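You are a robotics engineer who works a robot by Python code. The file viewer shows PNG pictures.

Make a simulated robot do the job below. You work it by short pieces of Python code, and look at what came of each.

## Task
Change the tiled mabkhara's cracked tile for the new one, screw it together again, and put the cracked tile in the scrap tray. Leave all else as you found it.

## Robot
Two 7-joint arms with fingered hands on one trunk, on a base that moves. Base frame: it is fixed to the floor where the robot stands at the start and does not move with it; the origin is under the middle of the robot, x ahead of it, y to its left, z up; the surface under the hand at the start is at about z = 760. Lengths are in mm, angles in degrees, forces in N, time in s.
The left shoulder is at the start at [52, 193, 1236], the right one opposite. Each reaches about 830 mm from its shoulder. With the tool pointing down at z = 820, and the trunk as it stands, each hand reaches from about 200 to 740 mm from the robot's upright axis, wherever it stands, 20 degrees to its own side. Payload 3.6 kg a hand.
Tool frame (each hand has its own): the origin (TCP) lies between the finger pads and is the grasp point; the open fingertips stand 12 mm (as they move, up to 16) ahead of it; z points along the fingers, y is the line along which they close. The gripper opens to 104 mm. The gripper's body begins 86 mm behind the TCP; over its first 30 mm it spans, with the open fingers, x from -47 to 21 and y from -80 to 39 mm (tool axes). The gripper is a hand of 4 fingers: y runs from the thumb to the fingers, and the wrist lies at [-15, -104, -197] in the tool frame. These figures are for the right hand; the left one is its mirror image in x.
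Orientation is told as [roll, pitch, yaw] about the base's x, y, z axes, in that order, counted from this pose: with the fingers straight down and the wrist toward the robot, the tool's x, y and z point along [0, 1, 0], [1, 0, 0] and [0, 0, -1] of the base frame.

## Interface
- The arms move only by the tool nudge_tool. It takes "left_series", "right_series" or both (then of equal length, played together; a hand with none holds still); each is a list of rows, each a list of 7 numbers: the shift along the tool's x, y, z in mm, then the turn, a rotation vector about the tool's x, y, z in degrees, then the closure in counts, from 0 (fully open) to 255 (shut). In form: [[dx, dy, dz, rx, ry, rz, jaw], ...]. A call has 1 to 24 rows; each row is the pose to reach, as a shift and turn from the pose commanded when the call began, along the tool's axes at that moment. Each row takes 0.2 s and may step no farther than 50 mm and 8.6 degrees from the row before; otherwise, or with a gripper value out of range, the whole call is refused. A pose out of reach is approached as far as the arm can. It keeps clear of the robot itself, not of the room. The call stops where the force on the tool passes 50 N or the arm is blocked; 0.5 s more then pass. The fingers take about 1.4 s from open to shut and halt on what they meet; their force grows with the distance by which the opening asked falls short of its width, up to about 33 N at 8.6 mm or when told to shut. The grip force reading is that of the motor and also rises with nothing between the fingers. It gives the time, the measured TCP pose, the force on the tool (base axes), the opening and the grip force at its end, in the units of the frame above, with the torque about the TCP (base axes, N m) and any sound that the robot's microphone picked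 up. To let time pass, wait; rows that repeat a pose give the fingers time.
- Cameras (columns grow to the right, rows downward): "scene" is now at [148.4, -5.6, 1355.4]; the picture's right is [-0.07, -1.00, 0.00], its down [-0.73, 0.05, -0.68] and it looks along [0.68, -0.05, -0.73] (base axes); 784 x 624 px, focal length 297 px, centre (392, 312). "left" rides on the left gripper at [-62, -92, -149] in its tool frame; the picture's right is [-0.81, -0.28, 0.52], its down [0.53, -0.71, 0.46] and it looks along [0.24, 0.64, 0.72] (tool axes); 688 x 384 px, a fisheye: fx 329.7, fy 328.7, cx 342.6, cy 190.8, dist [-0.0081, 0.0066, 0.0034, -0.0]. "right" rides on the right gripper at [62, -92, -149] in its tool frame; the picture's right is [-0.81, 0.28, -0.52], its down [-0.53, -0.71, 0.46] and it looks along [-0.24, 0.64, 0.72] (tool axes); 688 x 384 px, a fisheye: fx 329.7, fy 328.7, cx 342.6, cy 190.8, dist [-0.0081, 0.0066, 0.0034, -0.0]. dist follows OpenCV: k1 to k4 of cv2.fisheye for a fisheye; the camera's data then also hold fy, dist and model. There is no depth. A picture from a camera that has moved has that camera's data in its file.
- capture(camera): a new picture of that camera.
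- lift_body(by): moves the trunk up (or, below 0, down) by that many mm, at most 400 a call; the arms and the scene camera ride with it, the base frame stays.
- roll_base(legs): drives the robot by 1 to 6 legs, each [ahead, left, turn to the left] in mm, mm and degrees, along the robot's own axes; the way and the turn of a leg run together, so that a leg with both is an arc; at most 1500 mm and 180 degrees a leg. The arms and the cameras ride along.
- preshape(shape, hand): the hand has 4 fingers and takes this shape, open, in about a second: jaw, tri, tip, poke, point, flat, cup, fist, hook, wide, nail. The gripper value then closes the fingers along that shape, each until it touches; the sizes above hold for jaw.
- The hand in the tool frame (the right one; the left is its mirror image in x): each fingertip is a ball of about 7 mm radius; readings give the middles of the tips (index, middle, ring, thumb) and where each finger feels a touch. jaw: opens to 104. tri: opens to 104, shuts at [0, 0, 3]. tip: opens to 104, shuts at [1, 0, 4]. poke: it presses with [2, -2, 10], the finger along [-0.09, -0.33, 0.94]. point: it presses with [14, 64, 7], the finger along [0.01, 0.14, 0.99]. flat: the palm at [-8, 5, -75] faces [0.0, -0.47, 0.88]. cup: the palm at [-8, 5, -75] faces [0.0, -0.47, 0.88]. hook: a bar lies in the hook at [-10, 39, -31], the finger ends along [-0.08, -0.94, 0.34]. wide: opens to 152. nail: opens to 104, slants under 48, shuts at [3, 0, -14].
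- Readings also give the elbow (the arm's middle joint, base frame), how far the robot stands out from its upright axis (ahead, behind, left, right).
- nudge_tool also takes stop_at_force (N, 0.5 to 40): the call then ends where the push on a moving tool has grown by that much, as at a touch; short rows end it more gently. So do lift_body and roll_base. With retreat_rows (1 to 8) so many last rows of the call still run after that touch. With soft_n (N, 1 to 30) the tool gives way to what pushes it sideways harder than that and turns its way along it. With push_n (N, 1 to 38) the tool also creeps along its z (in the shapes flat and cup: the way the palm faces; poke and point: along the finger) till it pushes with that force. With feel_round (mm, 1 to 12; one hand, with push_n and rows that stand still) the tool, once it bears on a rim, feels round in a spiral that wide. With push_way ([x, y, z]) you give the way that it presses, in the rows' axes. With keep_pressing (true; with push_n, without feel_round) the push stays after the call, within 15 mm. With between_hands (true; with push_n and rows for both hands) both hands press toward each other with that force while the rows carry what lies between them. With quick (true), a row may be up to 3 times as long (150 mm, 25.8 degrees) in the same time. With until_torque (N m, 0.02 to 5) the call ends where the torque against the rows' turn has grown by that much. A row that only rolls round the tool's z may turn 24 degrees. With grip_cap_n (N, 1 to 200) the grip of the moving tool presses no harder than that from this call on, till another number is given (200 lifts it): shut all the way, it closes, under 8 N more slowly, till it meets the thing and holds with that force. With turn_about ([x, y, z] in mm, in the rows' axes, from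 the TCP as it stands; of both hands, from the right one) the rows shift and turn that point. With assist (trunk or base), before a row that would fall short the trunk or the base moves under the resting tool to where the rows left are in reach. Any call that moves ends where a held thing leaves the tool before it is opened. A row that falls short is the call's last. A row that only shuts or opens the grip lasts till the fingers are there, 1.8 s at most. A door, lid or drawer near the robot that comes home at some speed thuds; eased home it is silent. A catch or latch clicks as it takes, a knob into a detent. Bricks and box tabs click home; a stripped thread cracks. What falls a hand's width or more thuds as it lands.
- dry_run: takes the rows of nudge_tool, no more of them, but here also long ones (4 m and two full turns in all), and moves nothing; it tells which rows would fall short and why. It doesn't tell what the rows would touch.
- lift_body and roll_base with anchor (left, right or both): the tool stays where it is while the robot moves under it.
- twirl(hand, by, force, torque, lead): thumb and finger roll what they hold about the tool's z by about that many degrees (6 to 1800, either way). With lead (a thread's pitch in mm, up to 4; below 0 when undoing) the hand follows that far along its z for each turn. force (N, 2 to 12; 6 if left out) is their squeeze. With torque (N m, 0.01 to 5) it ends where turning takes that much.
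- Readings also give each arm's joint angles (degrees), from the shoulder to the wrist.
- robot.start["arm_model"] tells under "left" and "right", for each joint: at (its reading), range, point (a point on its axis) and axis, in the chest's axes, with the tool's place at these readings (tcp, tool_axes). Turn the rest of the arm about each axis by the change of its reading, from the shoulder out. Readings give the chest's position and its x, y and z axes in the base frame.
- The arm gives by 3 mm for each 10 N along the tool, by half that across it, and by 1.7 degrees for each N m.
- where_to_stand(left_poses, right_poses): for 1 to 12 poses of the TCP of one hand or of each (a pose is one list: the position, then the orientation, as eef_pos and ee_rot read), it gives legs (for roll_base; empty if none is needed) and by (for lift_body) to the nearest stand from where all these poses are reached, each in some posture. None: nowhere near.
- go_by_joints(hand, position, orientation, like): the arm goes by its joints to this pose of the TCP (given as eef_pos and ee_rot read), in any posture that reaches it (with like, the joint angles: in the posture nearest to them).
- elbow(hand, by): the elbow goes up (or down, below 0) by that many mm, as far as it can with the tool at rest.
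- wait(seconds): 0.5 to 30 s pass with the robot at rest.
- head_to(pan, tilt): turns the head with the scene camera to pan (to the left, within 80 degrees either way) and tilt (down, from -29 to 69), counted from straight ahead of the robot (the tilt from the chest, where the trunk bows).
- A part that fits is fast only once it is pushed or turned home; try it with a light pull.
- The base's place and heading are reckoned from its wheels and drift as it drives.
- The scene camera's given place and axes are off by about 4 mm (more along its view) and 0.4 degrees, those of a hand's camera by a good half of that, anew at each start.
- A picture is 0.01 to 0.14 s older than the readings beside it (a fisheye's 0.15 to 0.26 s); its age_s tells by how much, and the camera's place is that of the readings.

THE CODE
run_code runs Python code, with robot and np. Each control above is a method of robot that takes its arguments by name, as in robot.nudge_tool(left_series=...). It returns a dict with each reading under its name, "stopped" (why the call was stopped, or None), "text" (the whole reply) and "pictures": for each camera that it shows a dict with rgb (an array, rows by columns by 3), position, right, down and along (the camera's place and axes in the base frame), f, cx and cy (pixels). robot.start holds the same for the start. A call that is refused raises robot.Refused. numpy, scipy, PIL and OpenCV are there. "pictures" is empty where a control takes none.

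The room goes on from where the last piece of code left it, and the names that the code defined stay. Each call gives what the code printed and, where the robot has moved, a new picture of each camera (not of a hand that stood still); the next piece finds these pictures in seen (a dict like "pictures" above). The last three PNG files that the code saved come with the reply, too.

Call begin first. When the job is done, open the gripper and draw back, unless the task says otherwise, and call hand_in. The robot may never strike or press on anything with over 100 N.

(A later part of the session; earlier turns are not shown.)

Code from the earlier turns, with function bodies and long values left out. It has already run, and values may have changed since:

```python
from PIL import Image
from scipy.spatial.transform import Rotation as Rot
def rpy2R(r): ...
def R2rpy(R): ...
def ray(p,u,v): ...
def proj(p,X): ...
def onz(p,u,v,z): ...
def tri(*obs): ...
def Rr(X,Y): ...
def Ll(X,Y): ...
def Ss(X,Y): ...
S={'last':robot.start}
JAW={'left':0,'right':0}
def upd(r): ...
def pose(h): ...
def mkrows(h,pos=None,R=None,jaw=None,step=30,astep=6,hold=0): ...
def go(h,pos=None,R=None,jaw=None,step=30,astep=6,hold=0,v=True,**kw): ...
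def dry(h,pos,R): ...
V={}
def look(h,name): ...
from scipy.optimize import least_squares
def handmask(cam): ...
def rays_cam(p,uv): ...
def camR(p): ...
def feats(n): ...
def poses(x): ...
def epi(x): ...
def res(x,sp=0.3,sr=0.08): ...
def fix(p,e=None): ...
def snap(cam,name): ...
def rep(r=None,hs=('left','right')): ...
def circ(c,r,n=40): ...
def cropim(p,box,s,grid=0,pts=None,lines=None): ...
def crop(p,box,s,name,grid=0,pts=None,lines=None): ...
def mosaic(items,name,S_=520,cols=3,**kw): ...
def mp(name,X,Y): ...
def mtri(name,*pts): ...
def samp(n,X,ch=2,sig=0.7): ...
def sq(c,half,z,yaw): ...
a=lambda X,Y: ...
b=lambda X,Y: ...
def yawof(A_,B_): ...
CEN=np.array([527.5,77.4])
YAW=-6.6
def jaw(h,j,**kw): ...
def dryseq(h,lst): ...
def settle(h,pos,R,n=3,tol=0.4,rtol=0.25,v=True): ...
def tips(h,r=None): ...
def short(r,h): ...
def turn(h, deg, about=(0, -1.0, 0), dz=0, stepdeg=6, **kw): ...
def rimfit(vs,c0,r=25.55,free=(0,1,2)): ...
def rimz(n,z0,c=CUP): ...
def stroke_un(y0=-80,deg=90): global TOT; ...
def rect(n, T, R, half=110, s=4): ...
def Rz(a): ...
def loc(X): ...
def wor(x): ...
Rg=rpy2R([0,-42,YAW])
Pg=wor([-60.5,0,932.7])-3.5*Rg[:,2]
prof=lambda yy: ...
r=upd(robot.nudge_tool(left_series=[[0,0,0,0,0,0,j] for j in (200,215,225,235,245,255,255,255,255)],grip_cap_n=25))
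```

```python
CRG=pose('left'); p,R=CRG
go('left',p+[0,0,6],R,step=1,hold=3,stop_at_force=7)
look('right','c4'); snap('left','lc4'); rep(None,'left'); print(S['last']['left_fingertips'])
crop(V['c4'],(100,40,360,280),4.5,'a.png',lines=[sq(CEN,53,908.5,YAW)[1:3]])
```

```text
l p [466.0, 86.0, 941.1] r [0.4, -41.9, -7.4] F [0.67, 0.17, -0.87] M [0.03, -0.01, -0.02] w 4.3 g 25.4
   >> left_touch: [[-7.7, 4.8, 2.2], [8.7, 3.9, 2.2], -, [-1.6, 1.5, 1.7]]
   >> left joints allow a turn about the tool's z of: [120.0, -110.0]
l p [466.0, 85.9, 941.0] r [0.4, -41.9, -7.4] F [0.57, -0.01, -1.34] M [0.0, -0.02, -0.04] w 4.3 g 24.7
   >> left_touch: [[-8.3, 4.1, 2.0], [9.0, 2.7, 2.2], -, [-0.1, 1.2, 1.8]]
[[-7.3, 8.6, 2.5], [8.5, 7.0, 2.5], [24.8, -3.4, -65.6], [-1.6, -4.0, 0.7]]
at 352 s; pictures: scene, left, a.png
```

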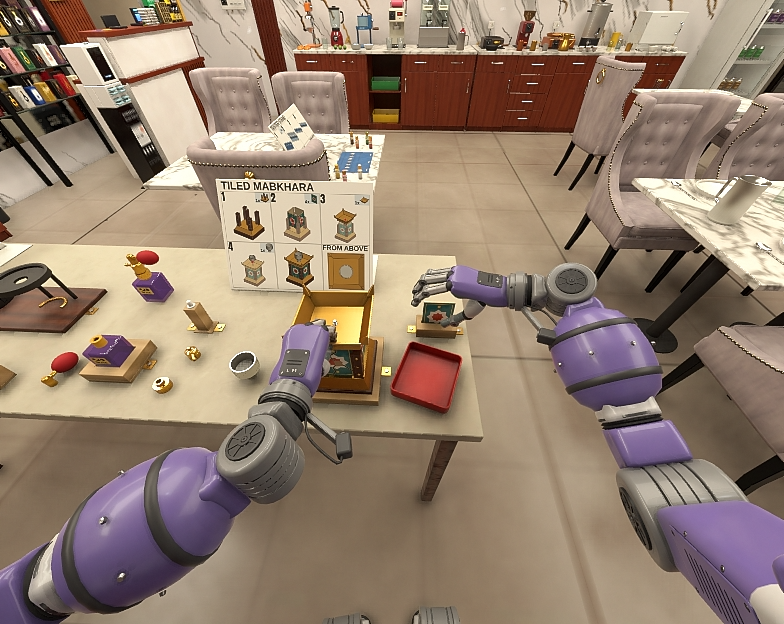

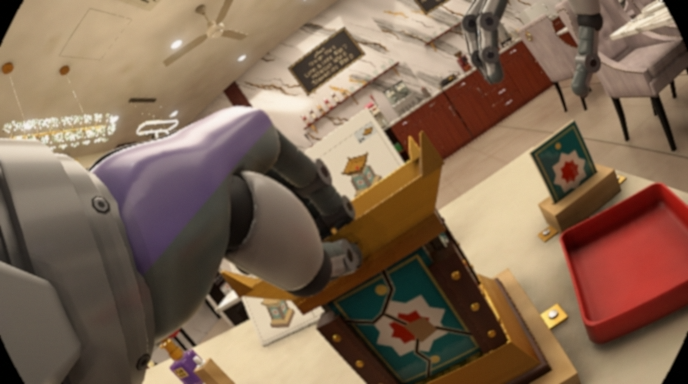

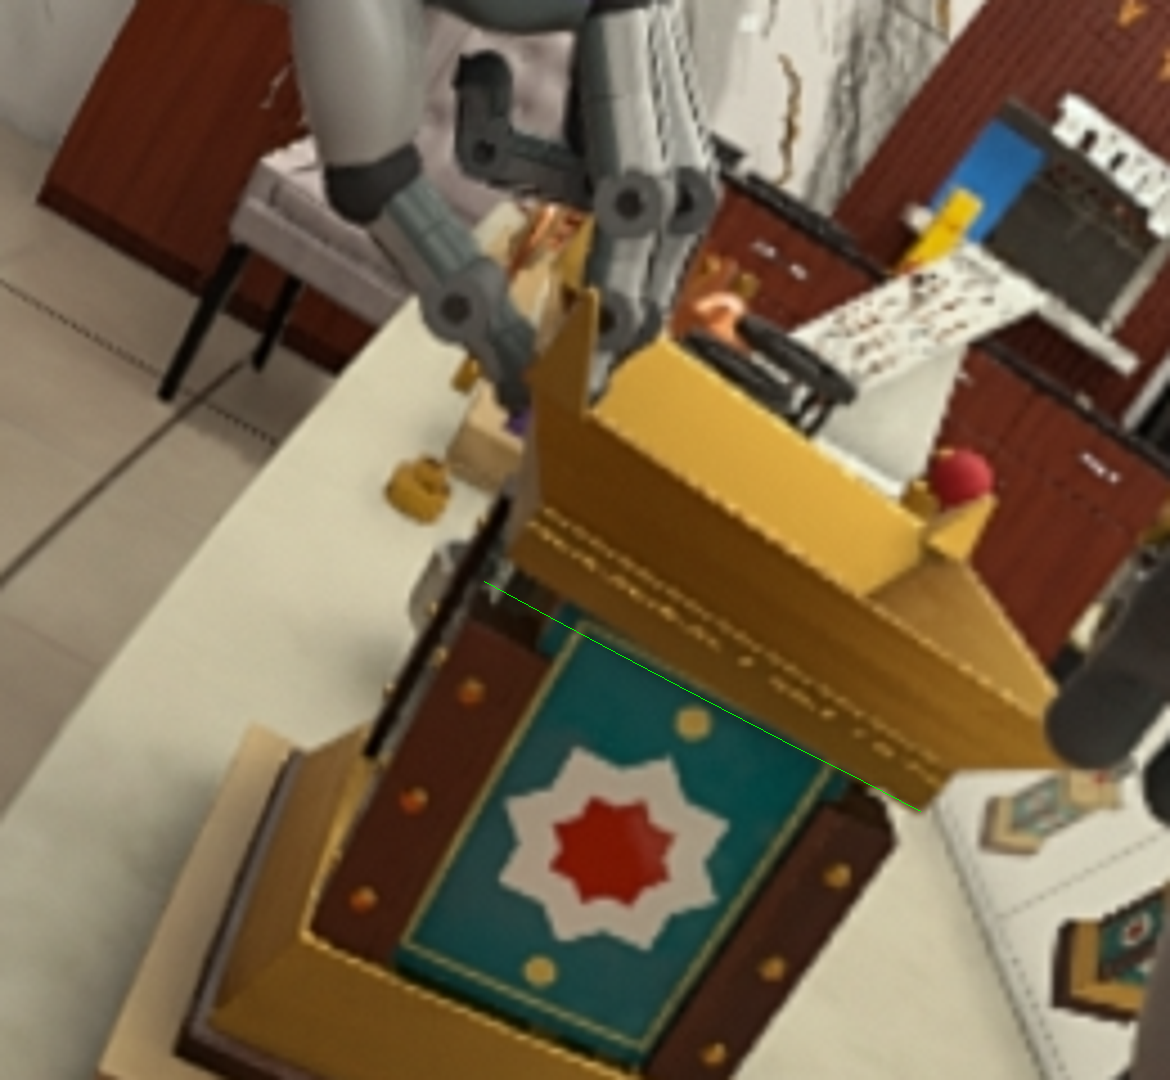

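```python
r=upd(robot.nudge_tool(left_series=[[0,0,0,0,0,0,255]]*4,grip_cap_n=200)); short(r,'left')
ims=[]
for k in range(4):
    r=upd(robot.nudge_tool(left_series=[[0,0,0,-1*(i+1),0,0,255] for i in range(4)]+[[0,0,0,-4,0,0,255]]*5,turn_about=[0,2,2],stop_at_force=5)); short(r,'left'); print('   ',r.get('left_touch'))
    snap('right','c5_%d'%k); ims.append(np.array(cropim(V['c5_%d'%k],(160,60,360,250),3.5,lines=[sq(CEN,53,908.5,YAW)[1:3]])))
    if r['stopped']: break
while len(ims)<4: ims.append(ims[-1])
Image.fromarray(np.vstack([np.hstack(ims[:2]),np.hstack(ims[2:])])).save('a.png')
```

```text
353.1 p [465.9, 85.7, 941.2] r [0.5, -42.1, -7.6] F [0.34, -0.4, -1.19] M [0.02, -0.03, -0.04] w 4.0 g 33.2  ["left joints allow a turn about the tool's z of: [120.0, -110.0]"]
355.4 p [464.0, 84.2, 940.0] r [0.7, -45.6, -7.5] F [0.2, -0.42, -1.23] M [0.04, 0.02, -0.07] w 2.5 g 33.3  ["left joints allow a turn about the tool's z of: [310.0, -110.0]"]
    [[-6.5, 3.4, 3.6], [9.0, 3.3, 2.5], None, [0.7, 1.2, 1.8]]
357.4 p [464.6, 84.3, 943.1] r [0.7, -49.7, -7.8] F [0.09, 0.0, -1.45] M [0.05, 0.09, -0.03] w 2.1 g 33.0  ["left joints allow a turn about the tool's z of: [310.0, -100.0]"]
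    [[-10.1, 4.3, 2.2], [8.3, 2.8, 1.9], None, [0.3, 1.3, 2.4]]
359.4 p [465.6, 83.4, 941.4] r [0.5, -53.9, -7.5] F [-0.41, -0.13, -1.48] M [0.02, 0.07, -0.01] w 1.7 g 32.9  ["left joints allow a turn about the tool's z of: [300.0, -90.0]"]
    [[-10.5, 3.7, 1.7], [8.9, 2.9, 1.9], None, [-1.0, 1.7, 2.2]]
361.5 p [464.7, 85.9, 941.2] r [0.7, -57.9, -7.6] F [-1.24, -0.19, -1.81] M [0.03, 0.08, -0.08] w 3.2 g 33.1  ["left joints allow a turn about the tool's z of: [290.0, -90.0]"]
    [[-4.3, 5.0, 2.2], [7.8, 2.7, 0.7], None, [0.3, 1.2, 2.6]]
at 362 s; pictures: scene, left, a.png
```

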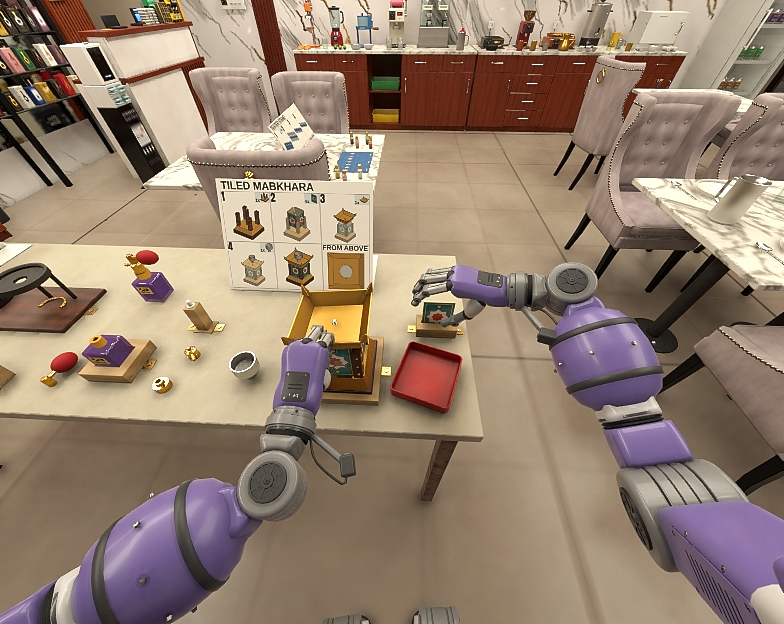

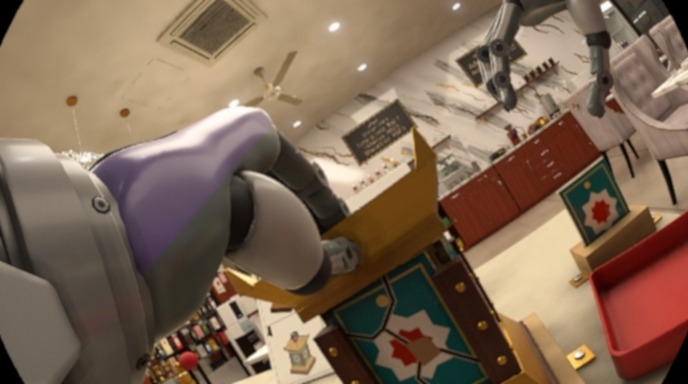

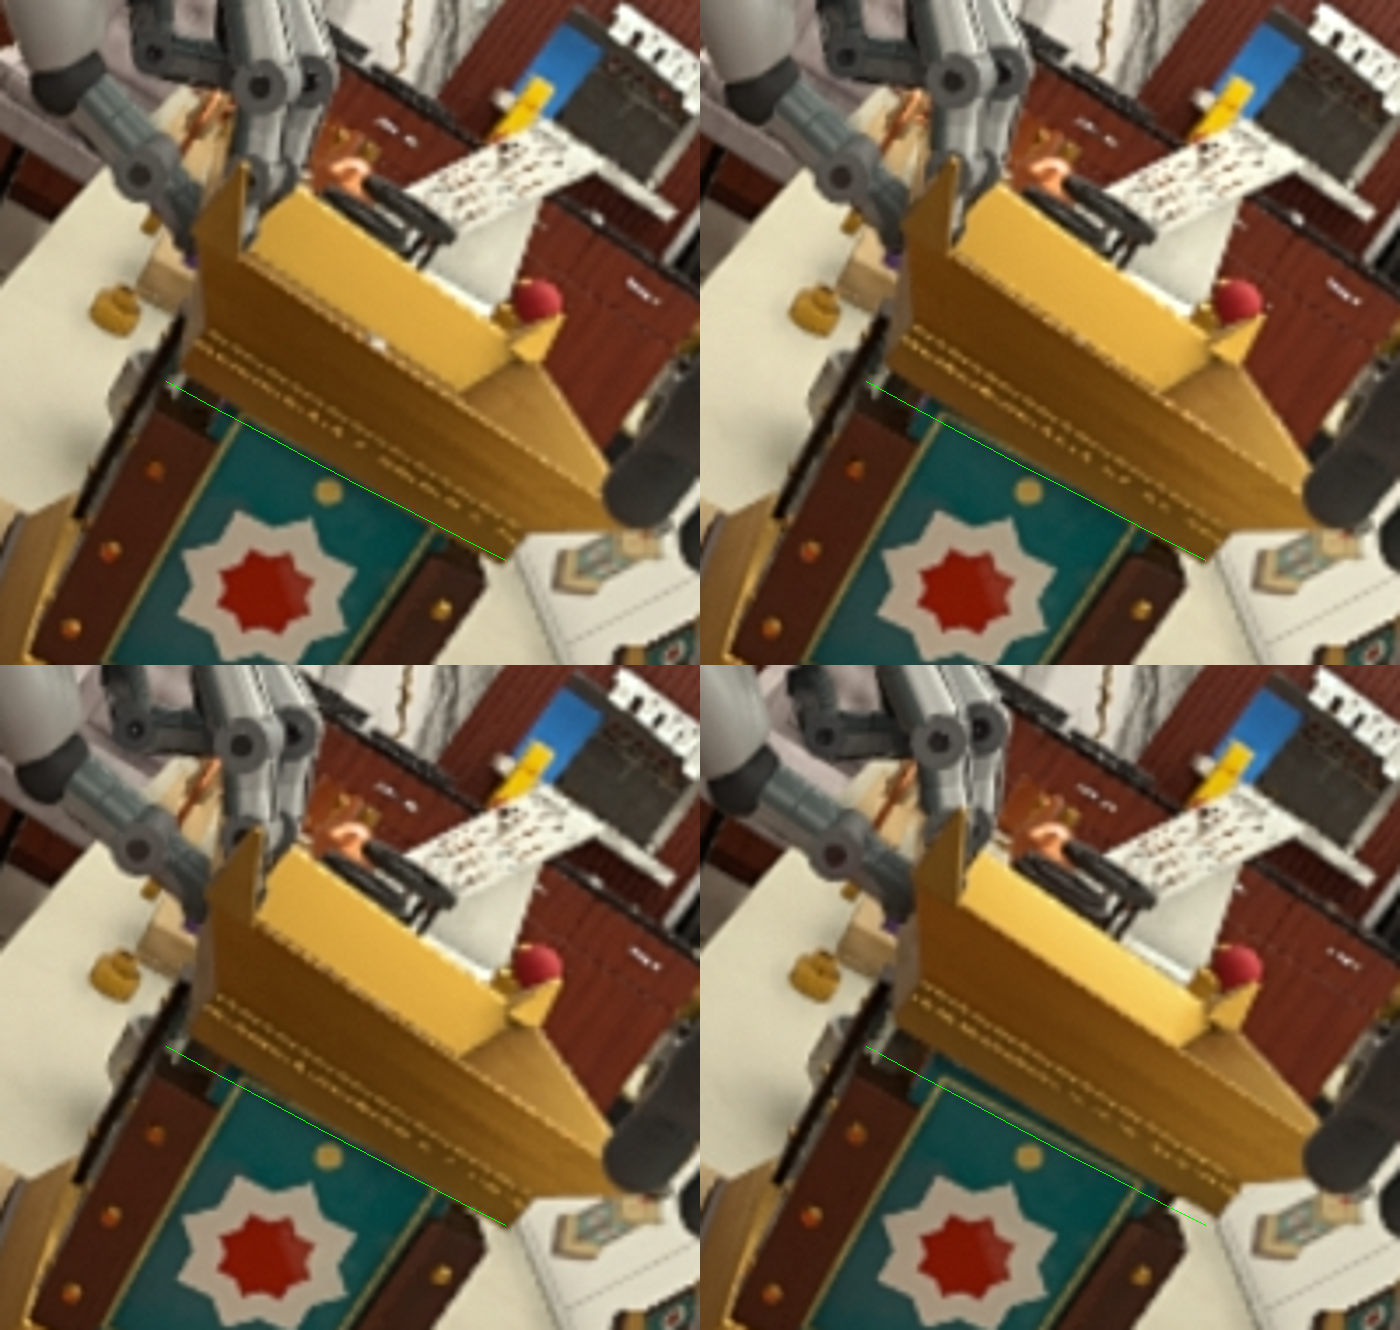

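```python
p,R=pose('left'); CRG2=(p,R); snap('left','lc5')
go('left',p+[0,0,10],R,step=1.5,hold=3,stop_at_force=5)
snap('right','c6'); ims=[np.array(cropim(V['c6'],(160,40,380,250),3.2,lines=[sq(CEN,53,908.5,YAW)[1:3]]))]
if not S['last']['stopped']:
    go('left',p+[0,0,25],R,step=3,hold=3,stop_at_force=5)
    snap('right','c7'); snap('left','lc7'); ims.append(np.array(cropim(V['c7'],(160,40,380,250),3.2,lines=[sq(CEN,53,908.5,YAW)[1:3]])))
    upd(robot.wait(seconds=5)); rep(None,'left')
    snap('right','c8'); snap('left','lc8'); ims.append(np.array(cropim(V['c8'],(160,40,380,250),3.2,lines=[sq(CEN,53,908.5,YAW)[1:3]])))
    ims.append(np.abs(ims[-1].astype(int)-ims[-2]).clip(0,85).astype(np.uint8)*3)
while len(ims)<4: ims.append(ims[-1])
Image.fromarray(np.vstack([np.hstack(ims[:2]),np.hstack(ims[2:])])).save('a.png')
```

```text
l p [466.7, 85.4, 949.4] r [0.6, -57.9, -7.5] F [2.36, -0.2, -2.96] M [0.03, 0.12, -0.12] w 3.7 g 33.3
   >> left_touch: [[-4.2, 4.8, 2.0], [10.2, 3.4, 1.0], -, [-0.4, 0.3, 3.4]]
   >> left joints allow a turn about the tool's z of: [290.0, -90.0]
l p [463.6, 83.7, 967.8] r [0.5, -58.0, -7.3] F [-0.1, 0.22, -2.28] M [-0.01, 0.12, -0.02] w 2.4 g 33.3
   >> left_touch: [[-8.5, 6.6, 2.2], [9.1, 2.6, -0.2], -, [-0.9, 0.0, 2.9]]
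   >> left joints allow a turn about the tool's z of: [290.0, -90.0]
l p [463.3, 85.7, 968.5] r [0.7, -58.0, -7.3] F [-0.66, 0.2, -2.03] M [0.0, 0.19, 0.06] w 1.8 g 33.0
   >> left_touch: [[-9.8, 4.1, -0.6], [9.9, 4.7, 2.0], -, [3.0, -0.4, 3.4]]
at 371 s; pictures: scene, left, a.png
```

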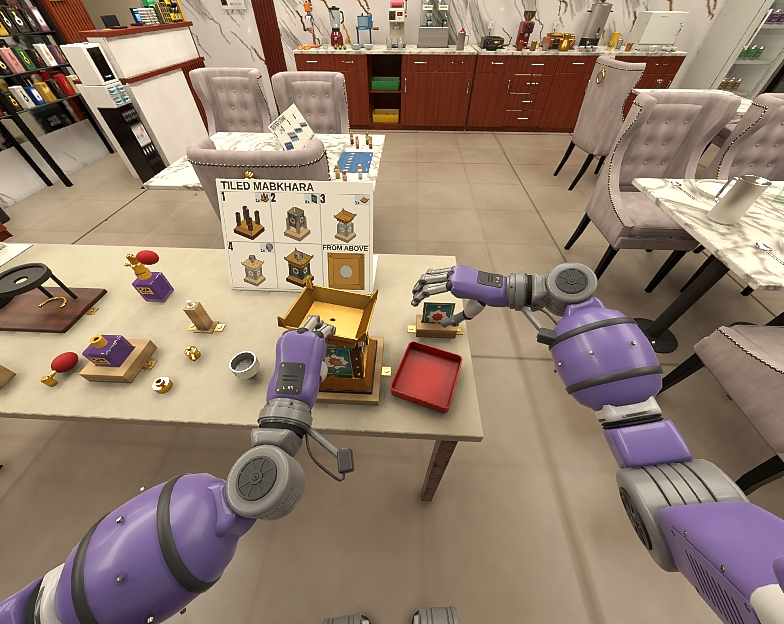

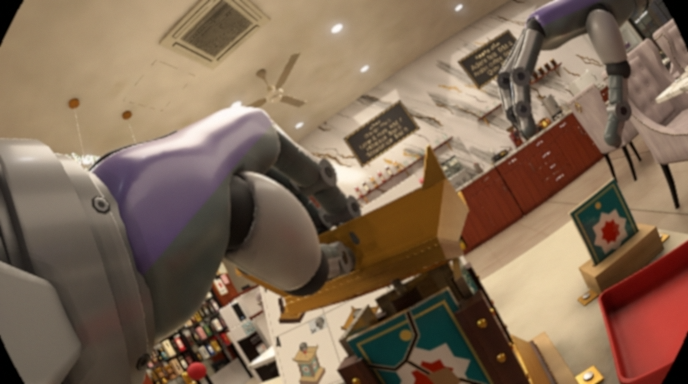

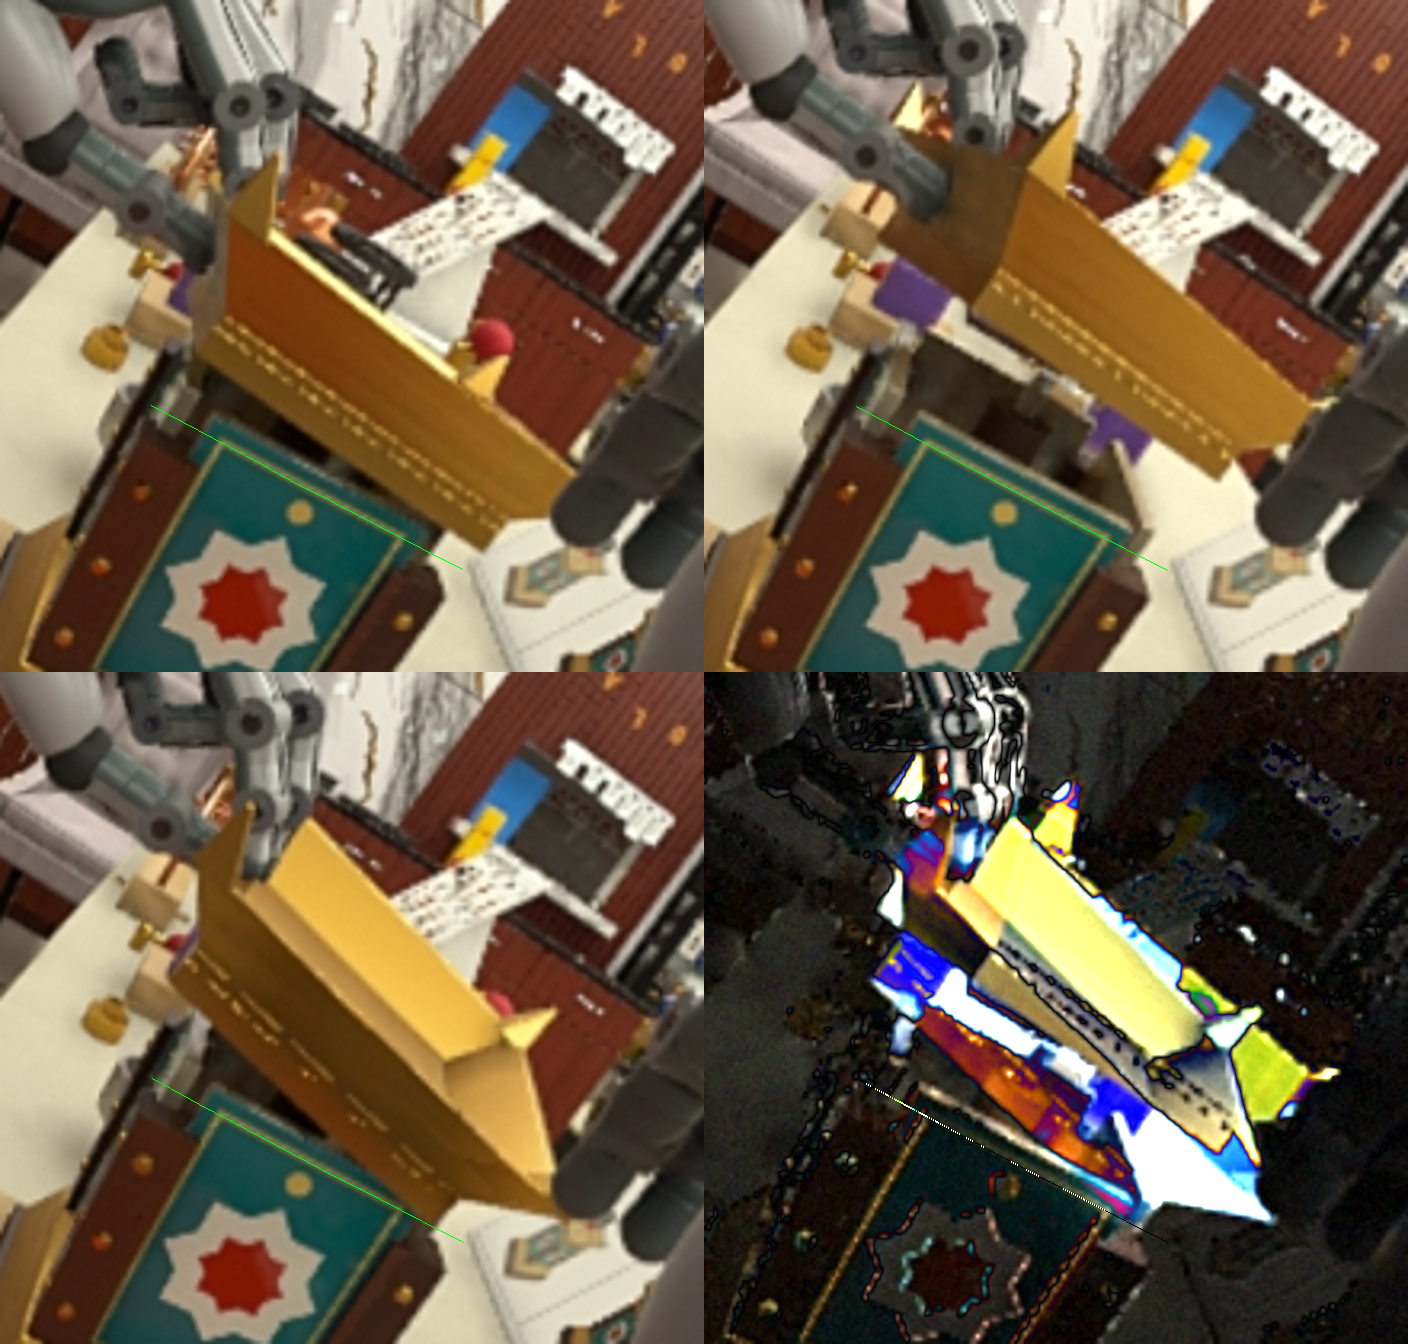

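```python
ims=[]
for k in range(4):
    r=upd(robot.wait(seconds=0.5)); short(r,'left'); print('   ',r['left_fingertips'],r.get('left_touch'))
    snap('right','c9_%d'%k); ims.append(np.array(cropim(V['c9_%d'%k],(160,40,380,250),3.2)))
Image.fromarray(np.vstack([np.hstack(ims[:2]),np.hstack(ims[2:])])).save('a.png')
snap('left','lc9'); snap('scene','sc9')
crop(V['sc9'],(250,260,420,420),6,'b.png')
```

```text
371.9 p [463.3, 85.7, 968.5] r [0.7, -57.9, -7.5] F [-2.38, 0.93, -1.18] M [0.04, 0.13, 0.07] w 1.8 g 33.3  []
    [[-10.3, 6.0, 2.8], [9.3, 8.5, 4.4], [24.8, -3.4, -65.6], [3.5, -4.2, 1.7]] [[-9.3, 4.4, -1.2], [10.1, 5.6, 2.2], None, [2.3, -0.4, 3.3]]
372.5 p [463.2, 85.9, 968.4] r [0.7, -58.0, -7.3] F [-2.14, 0.55, -1.31] M [-0.03, 0.18, 0.12] w 1.2 g 32.9  []
    [[-13.0, 4.3, 3.3], [9.3, 8.5, 4.4], [24.8, -3.4, -65.6], [1.9, -3.7, 0.8]] [[-13.3, 2.9, -1.1], [9.8, 5.2, 1.8], None, [1.1, -0.4, 2.8]]
373.0 p [463.2, 85.6, 968.3] r [0.7, -58.0, -7.3] F [-1.92, 0.75, -1.44] M [0.04, 0.18, 0.03] w 1.5 g 32.8  []
    [[-11.7, 5.4, 2.7], [9.3, 8.5, 4.4], [24.8, -3.4, -65.6], [1.9, -3.7, 0.8]] [[-11.9, 3.6, -1.1], [9.2, 5.5, 1.3], None, [1.5, 0.1, 3.6]]
373.5 p [463.7, 84.7, 968.7] r [0.6, -58.0, -7.4] F [-1.41, 0.18, -1.85] M [0.02, 0.14, -0.02] w 3.0 g 32.8  []
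    [[-6.7, 7.5, 3.6], [9.1, 6.8, 3.4], [24.8, -3.4, -65.6], [1.5, -2.7, 1.4]] [[-8.0, 6.0, 0.0], [8.4, 3.6, 1.4], None, [1.3, 1.2, 2.7]]
at 373 s; pictures: scene, a.png, b.png
```

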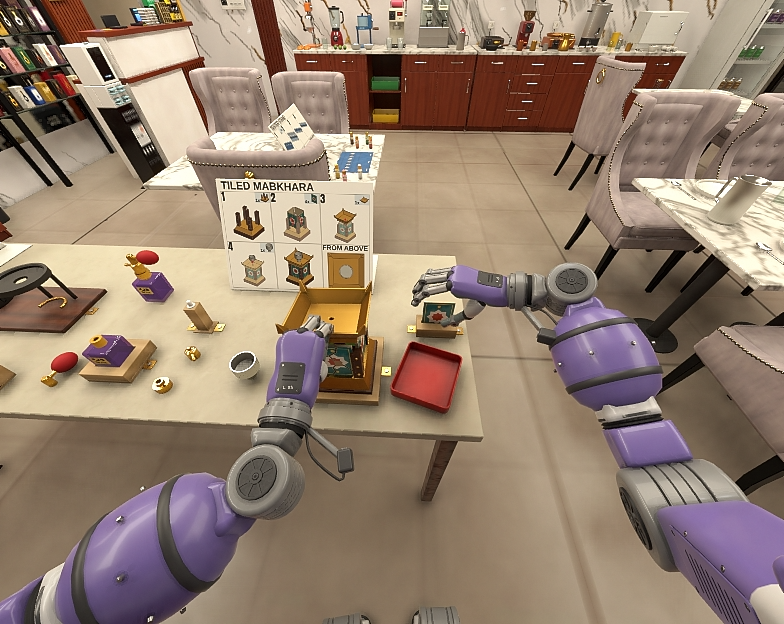

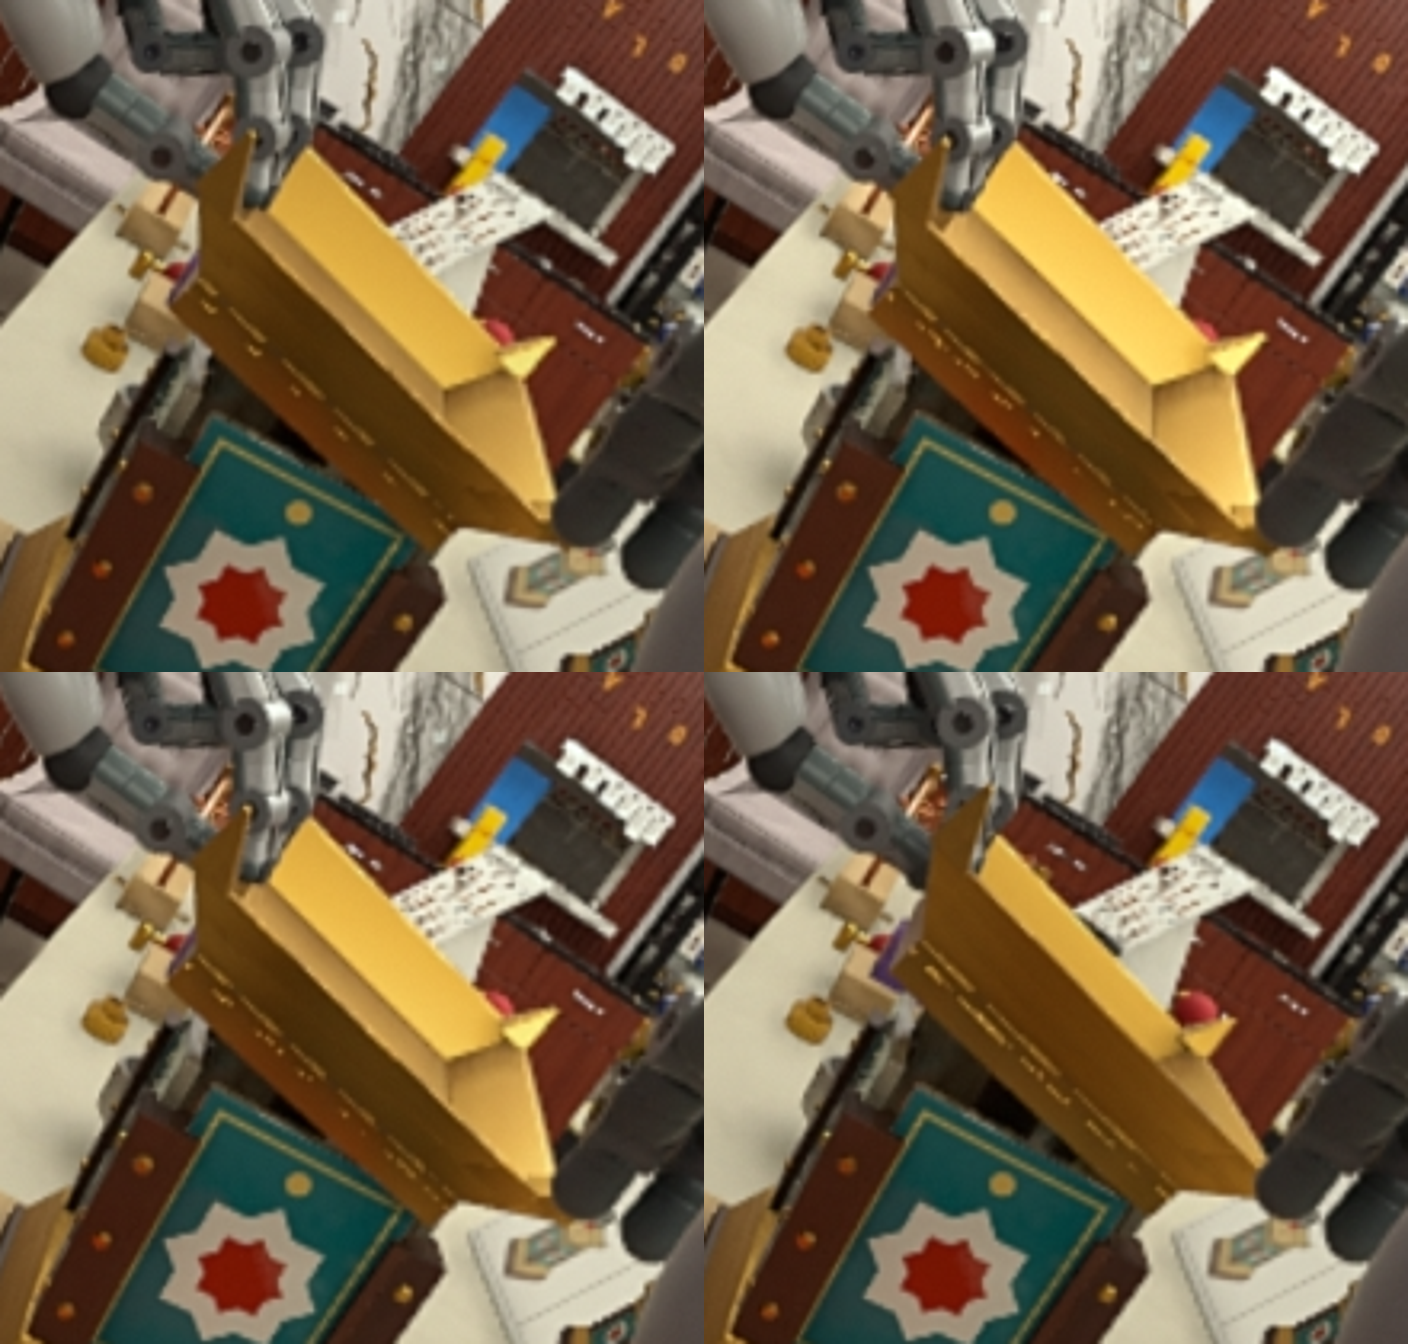

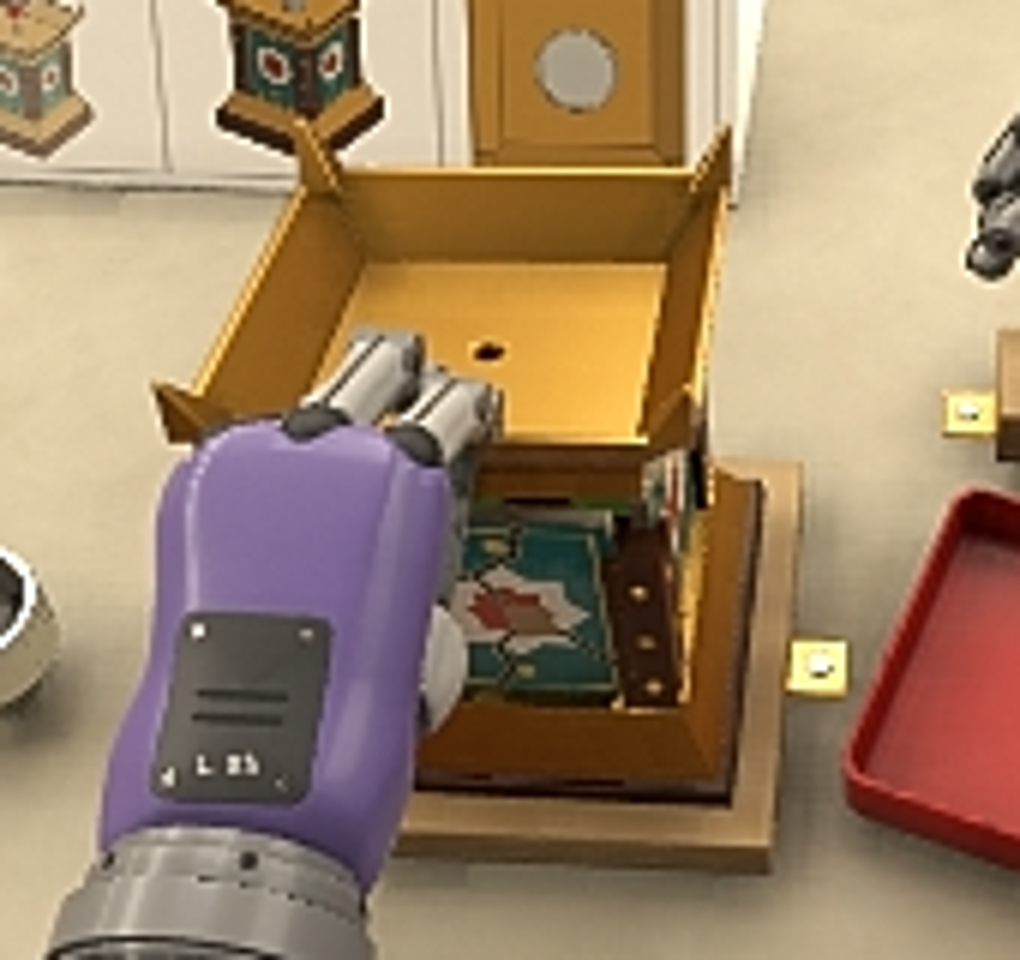

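```python
p,R=pose('left')
r=go('left',p+[0,0,-14],R,step=2,hold=2,stop_at_force=4,grip_cap_n=18)
print(r['left_fingertips'])
ims=[]
for k in range(2):
    r=upd(robot.wait(seconds=0.5)); short(r,'left'); print('   ',r['left_fingertips'],r.get('left_touch'))
    snap('right','d%d'%k); ims.append(np.array(cropim(V['d%d'%k],(160,40,380,250),3.2)))
snap('left','ld'); snap('scene','sd')
Image.fromarray(np.hstack(ims)).save('a.png')
crop(V['sd'],(250,260,420,420),6,'b.png',pts=[wor([0,0,933.5])])
crop(V['ld'],(220,100,520,384),3.5,'c.png')
```

```text
l p [463.4, 86.5, 954.8] r [0.5, -58.1, -7.2] F [-0.31, 0.3, -1.63] M [-0.02, 0.09, 0.02] w 3.2 g 17.9
   >> left_touch: [[-8.5, 5.3, 2.2], [7.3, -2.8, -1.1], -, [-4.1, 0.6, 2.9]]
   >> left joints allow a turn about the tool's z of: [290.0, -90.0]
[[-6.6, 9.0, 3.0], [9.3, 1.2, 0.2], [24.8, -3.4, -65.6], [-6.9, -4.6, 1.6]]
376.3 p [463.3, 86.4, 955.0] r [0.5, -58.1, -7.3] F [-0.26, 0.02, -1.63] M [-0.03, 0.09, 0.01] w 3.0 g 18.3  []
    [[-7.0, 8.9, 3.8], [9.3, 3.5, 0.6], [24.8, -3.4, -65.6], [-4.8, -4.2, 2.0]] [[-7.8, 6.4, 2.0], [8.2, -1.0, -1.3], None, [-3.2, 0.8, 3.0]]
376.8 p [463.4, 86.5, 955.0] r [0.5, -58.1, -7.3] F [-0.23, 0.32, -1.79] M [-0.04, 0.06, 0.06] w 3.6 g 17.6  []
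    [[-7.0, 8.9, 3.8], [9.3, 3.5, 0.6], [24.8, -3.4, -65.6], [-4.2, -3.3, 1.1]] [[-8.1, 6.8, 2.4], [7.5, -1.3, -0.3], None, [-3.5, -0.7, 3.4]]
at 377 s; pictures: scene, left, a.png, b.png, c.png
```

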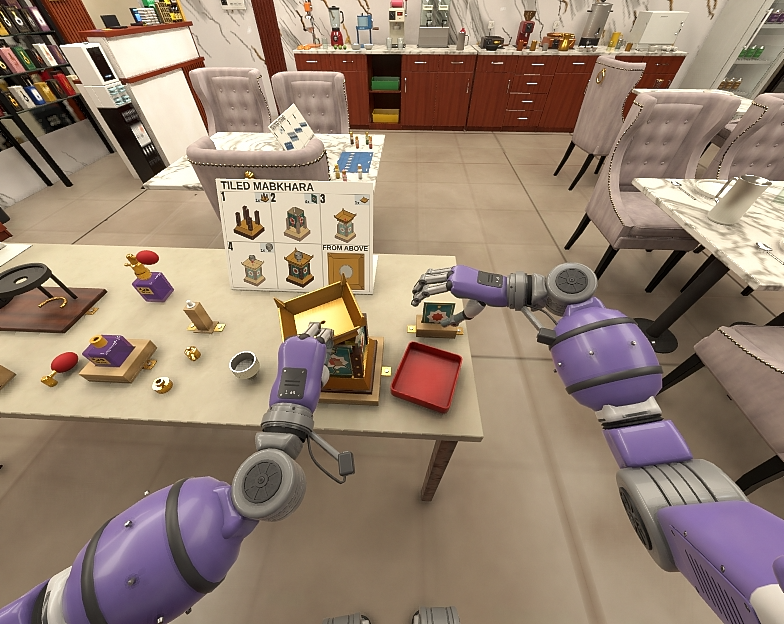

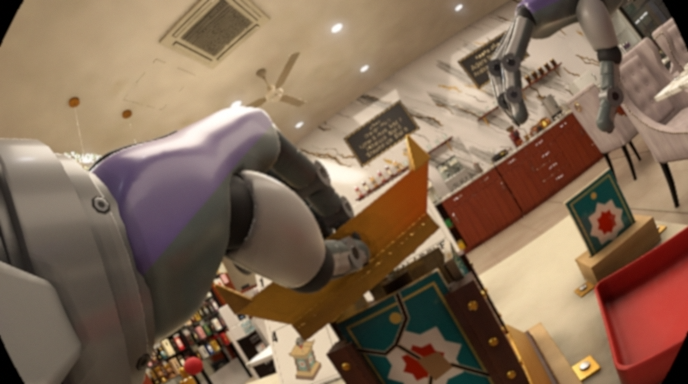

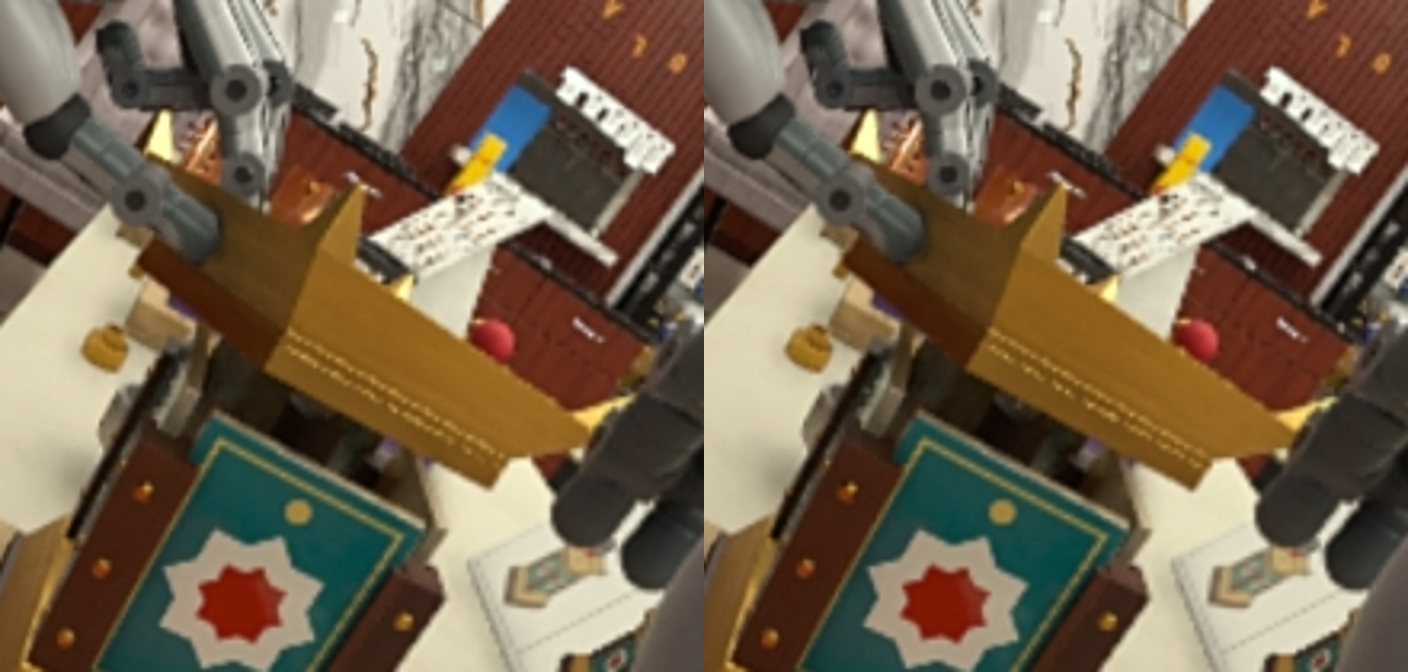

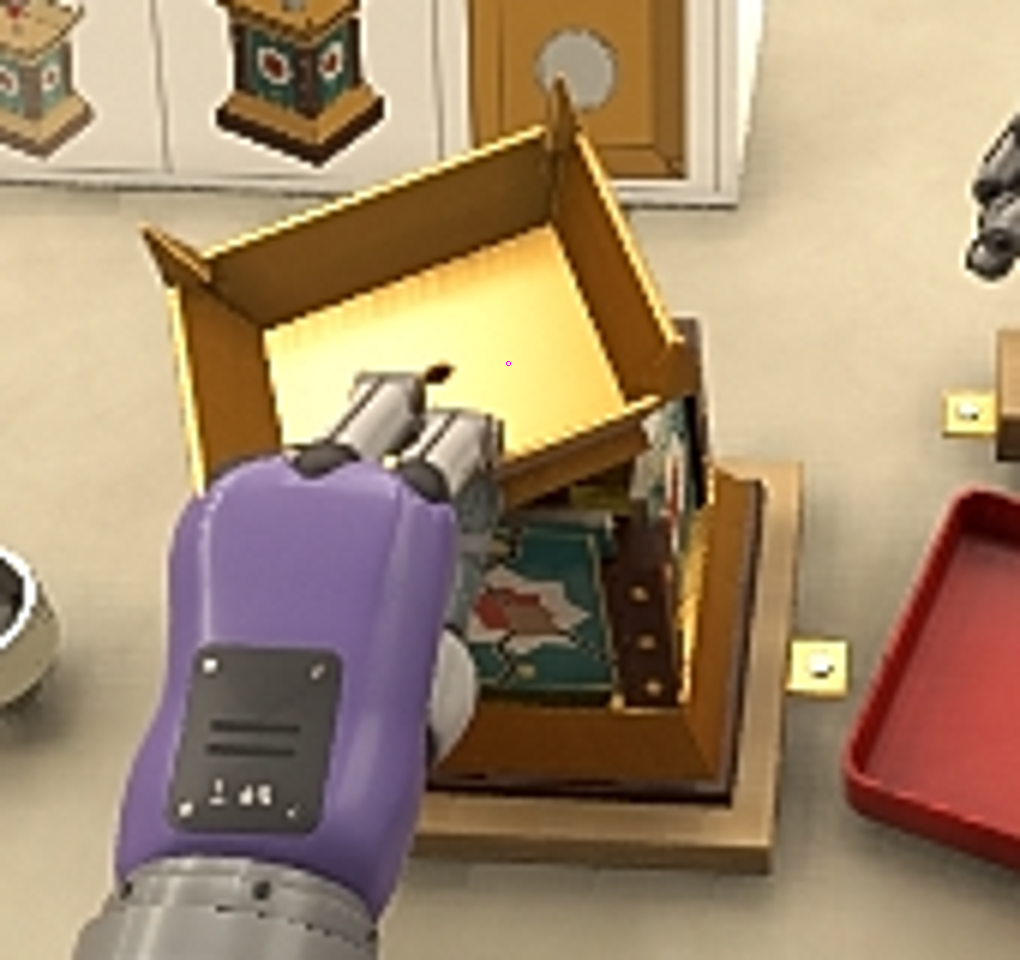

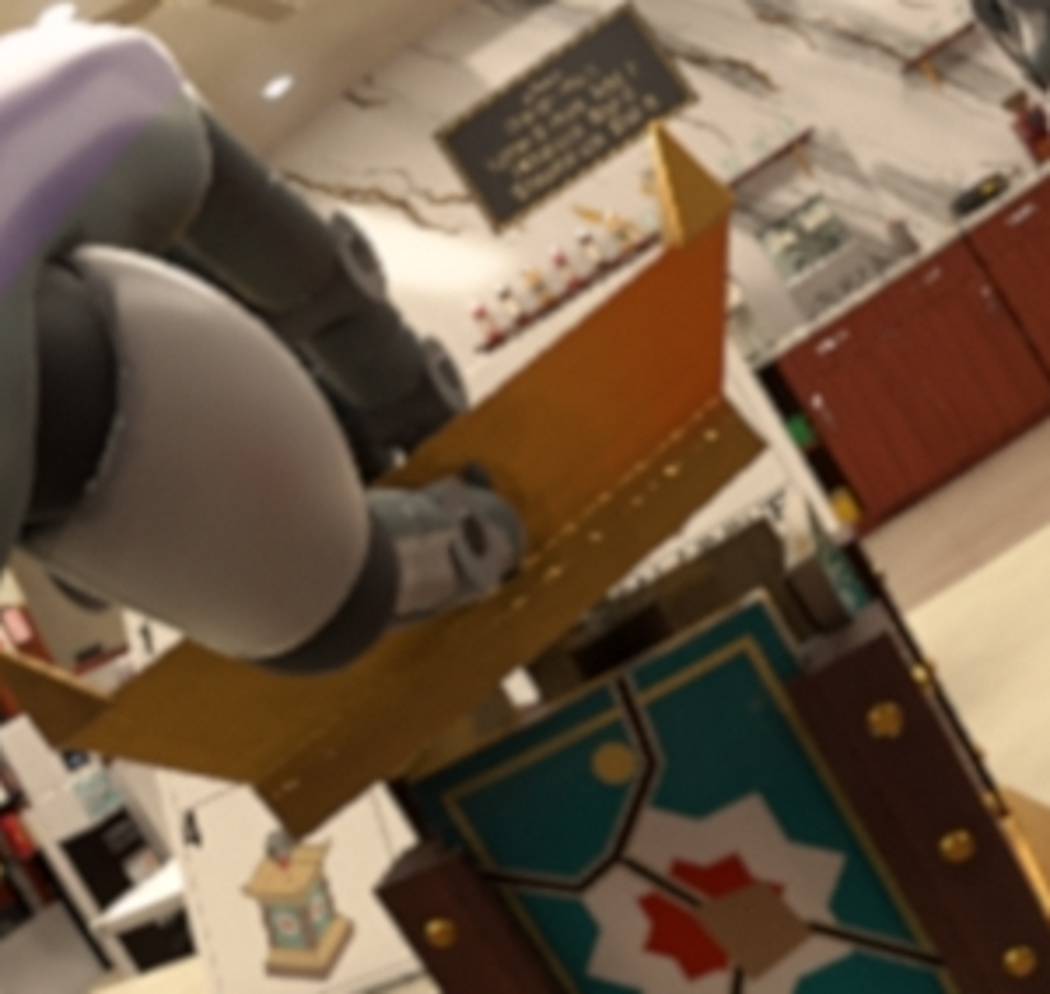

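```python
sg={'FL':(1,1),'FR':(1,-1),'NR':(-1,-1),'NL':(-1,1)}
CM={'hole':np.array([0,0,0.])}
for k,(a_,b_) in sg.items():
    CM['sp'+k]=np.array([70.7*a_,70.9*b_,41.]); CM['fl'+k]=np.array([50.1*a_,50.1*b_,0]); CM['sb'+k]=np.array([53*a_,53*b_,-13.]); CM['st'+k]=np.array([53*a_,53*b_,-1.5])
def cp_(n,box,s,X,Y): return (n,box[0]+X/s-.5,box[1]+Y/s-.5)
def crownfit(obs,x0=None):
    x0=np.array([527,77,935,0,0,0.]) if x0 is None else x0
    def rs(x):
        R=Rot.from_euler('xyz',x[3:],degrees=True).as_matrix()
        return np.concatenate([proj(V[o[0]],x[:3]+R@CM[k])-o[1:] for k,o in obs])
    f=least_squares(rs,x0,loss='soft_l1',f_scale=0.7); print('crown',f.x.round(1),'res',np.abs(f.fun).reshape(-1,2).max(1).round(1)); return f.x
s_=lambda X,Y:cp_('sd',(250,260),6,X,Y); r_=lambda X,Y:cp_('d1',(160,40),3.2,X,Y); l_=lambda X,Y:cp_('ld',(220,100),3.5,X,Y)
xc=crownfit([('spFL',s_(143,230)),('spFR',s_(560,80)),('flFL',s_(266,331)),('flFR',s_(550,226)),('flNR',s_(625,403)),('hole',s_(438,373)),
 ('spNR',r_(359,183)),('sbNR',r_(265,372)),('sbFR',r_(493,488)),('sbNL',r_(131,265)),('spNL',r_(165,108)),
 ('spNR',l_(657,123)),('sbNR',l_(767,443)),('sbNL',l_(297,840)),('stNR',l_(722,397)),('stNL',l_(252,785))])
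Rc_=Rot.from_euler('xyz',xc[3:],degrees=True).as_matrix()
print('tips in crown frame',((tips('left')-xc[:3])@Rc_).round(1))
print('stud top in crown frame',((wor([0,0,933.5])-xc[:3])@Rc_).round(1))
for k in range(8):
    r=upd(robot.wait(seconds=0.5)); print(r['clock'],r['left_mean force'],r['left_moment'],r['left_fingertips'],r['left_finger_force'])
```

```text
crown [524.5  98.3 935.   -8.4   6.   17.7] res [0.2 1.3 0.3 0.7 1.5 0.4 2.4 3.6 0.6 2.6 3.8 0.9 0.8 0.9 1.4 1.3]
tips in crown frame [[ -59.8   -5.1   18.7]
 [ -57.8   12.2   18.7]
 [-108.7   47.1   48.1]
 [ -65.6    2.4   10.2]]
stud top in crown frame [ -3.3 -20.3  -4.9]
377.3 [0.36, 0.34, -1.33] [-0.04, 0.06, 0.03] [[-7.0, 8.9, 3.8], [9.3, 3.5, 0.6], [24.8, -3.4, -65.6], [-4.1, -3.6, 1.2]] 17.6
377.8 [0.62, 0.02, -1.06] [-0.02, 0.06, 0.03] [[-7.0, 8.9, 3.8], [10.4, 4.0, 2.0], [24.8, -3.4, -65.6], [-4.1, -3.6, 1.2]] 18.6
378.3 [0.13, 0.7, -1.4] [0.0, 0.07, 0.06] [[-7.0, 8.9, 3.8], [10.4, 4.0, 2.0], [24.8, -3.4, -65.6], [-4.1, -3.6, 1.2]] 18.1
378.8 [0.28, 0.24, -1.09] [-0.01, 0.07, 0.07] [[-7.0, 8.9, 3.8], [10.4, 4.0, 2.0], [24.8, -3.4, -65.6], [-3.0, -4.4, 0.7]] 17.6
379.4 [0.46, 0.31, -1.11] [0.0, 0.08, 0.02] [[-8.4, 6.8, 3.4], [8.5, 10.1, 5.3], [24.8, -3.4, -65.6], [4.8, -2.8, -0.2]] 18.1
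379.9 [0.8, -0.18, -0.51] [-0.01, -0.04, 0.01] [[-9.0, 6.0, 3.1], [10.1, 9.2, 4.1], [24.8, -3.4, -65.6], [7.7, -3.0, 0.5]] 18.2
380.4 [0.68, -0.23, -0.44] [-0.04, 0.02, -0.01] [[-9.4, 6.9, 3.4], [10.7, 8.8, 5.9], [24.8, -3.4, -65.6], [6.1, -2.6, 0.9]] 17.6
380.9 [0.15, 0.14, -0.53] [0.02, 0.01, 0.02] [[-9.4, 6.9, 3.4], [7.0, 9.4, 3.9], [24.8, -3.4, -65.6], [3.4, -3.1, 1.1]] 18.2
at 381 s; pictures: scene
```

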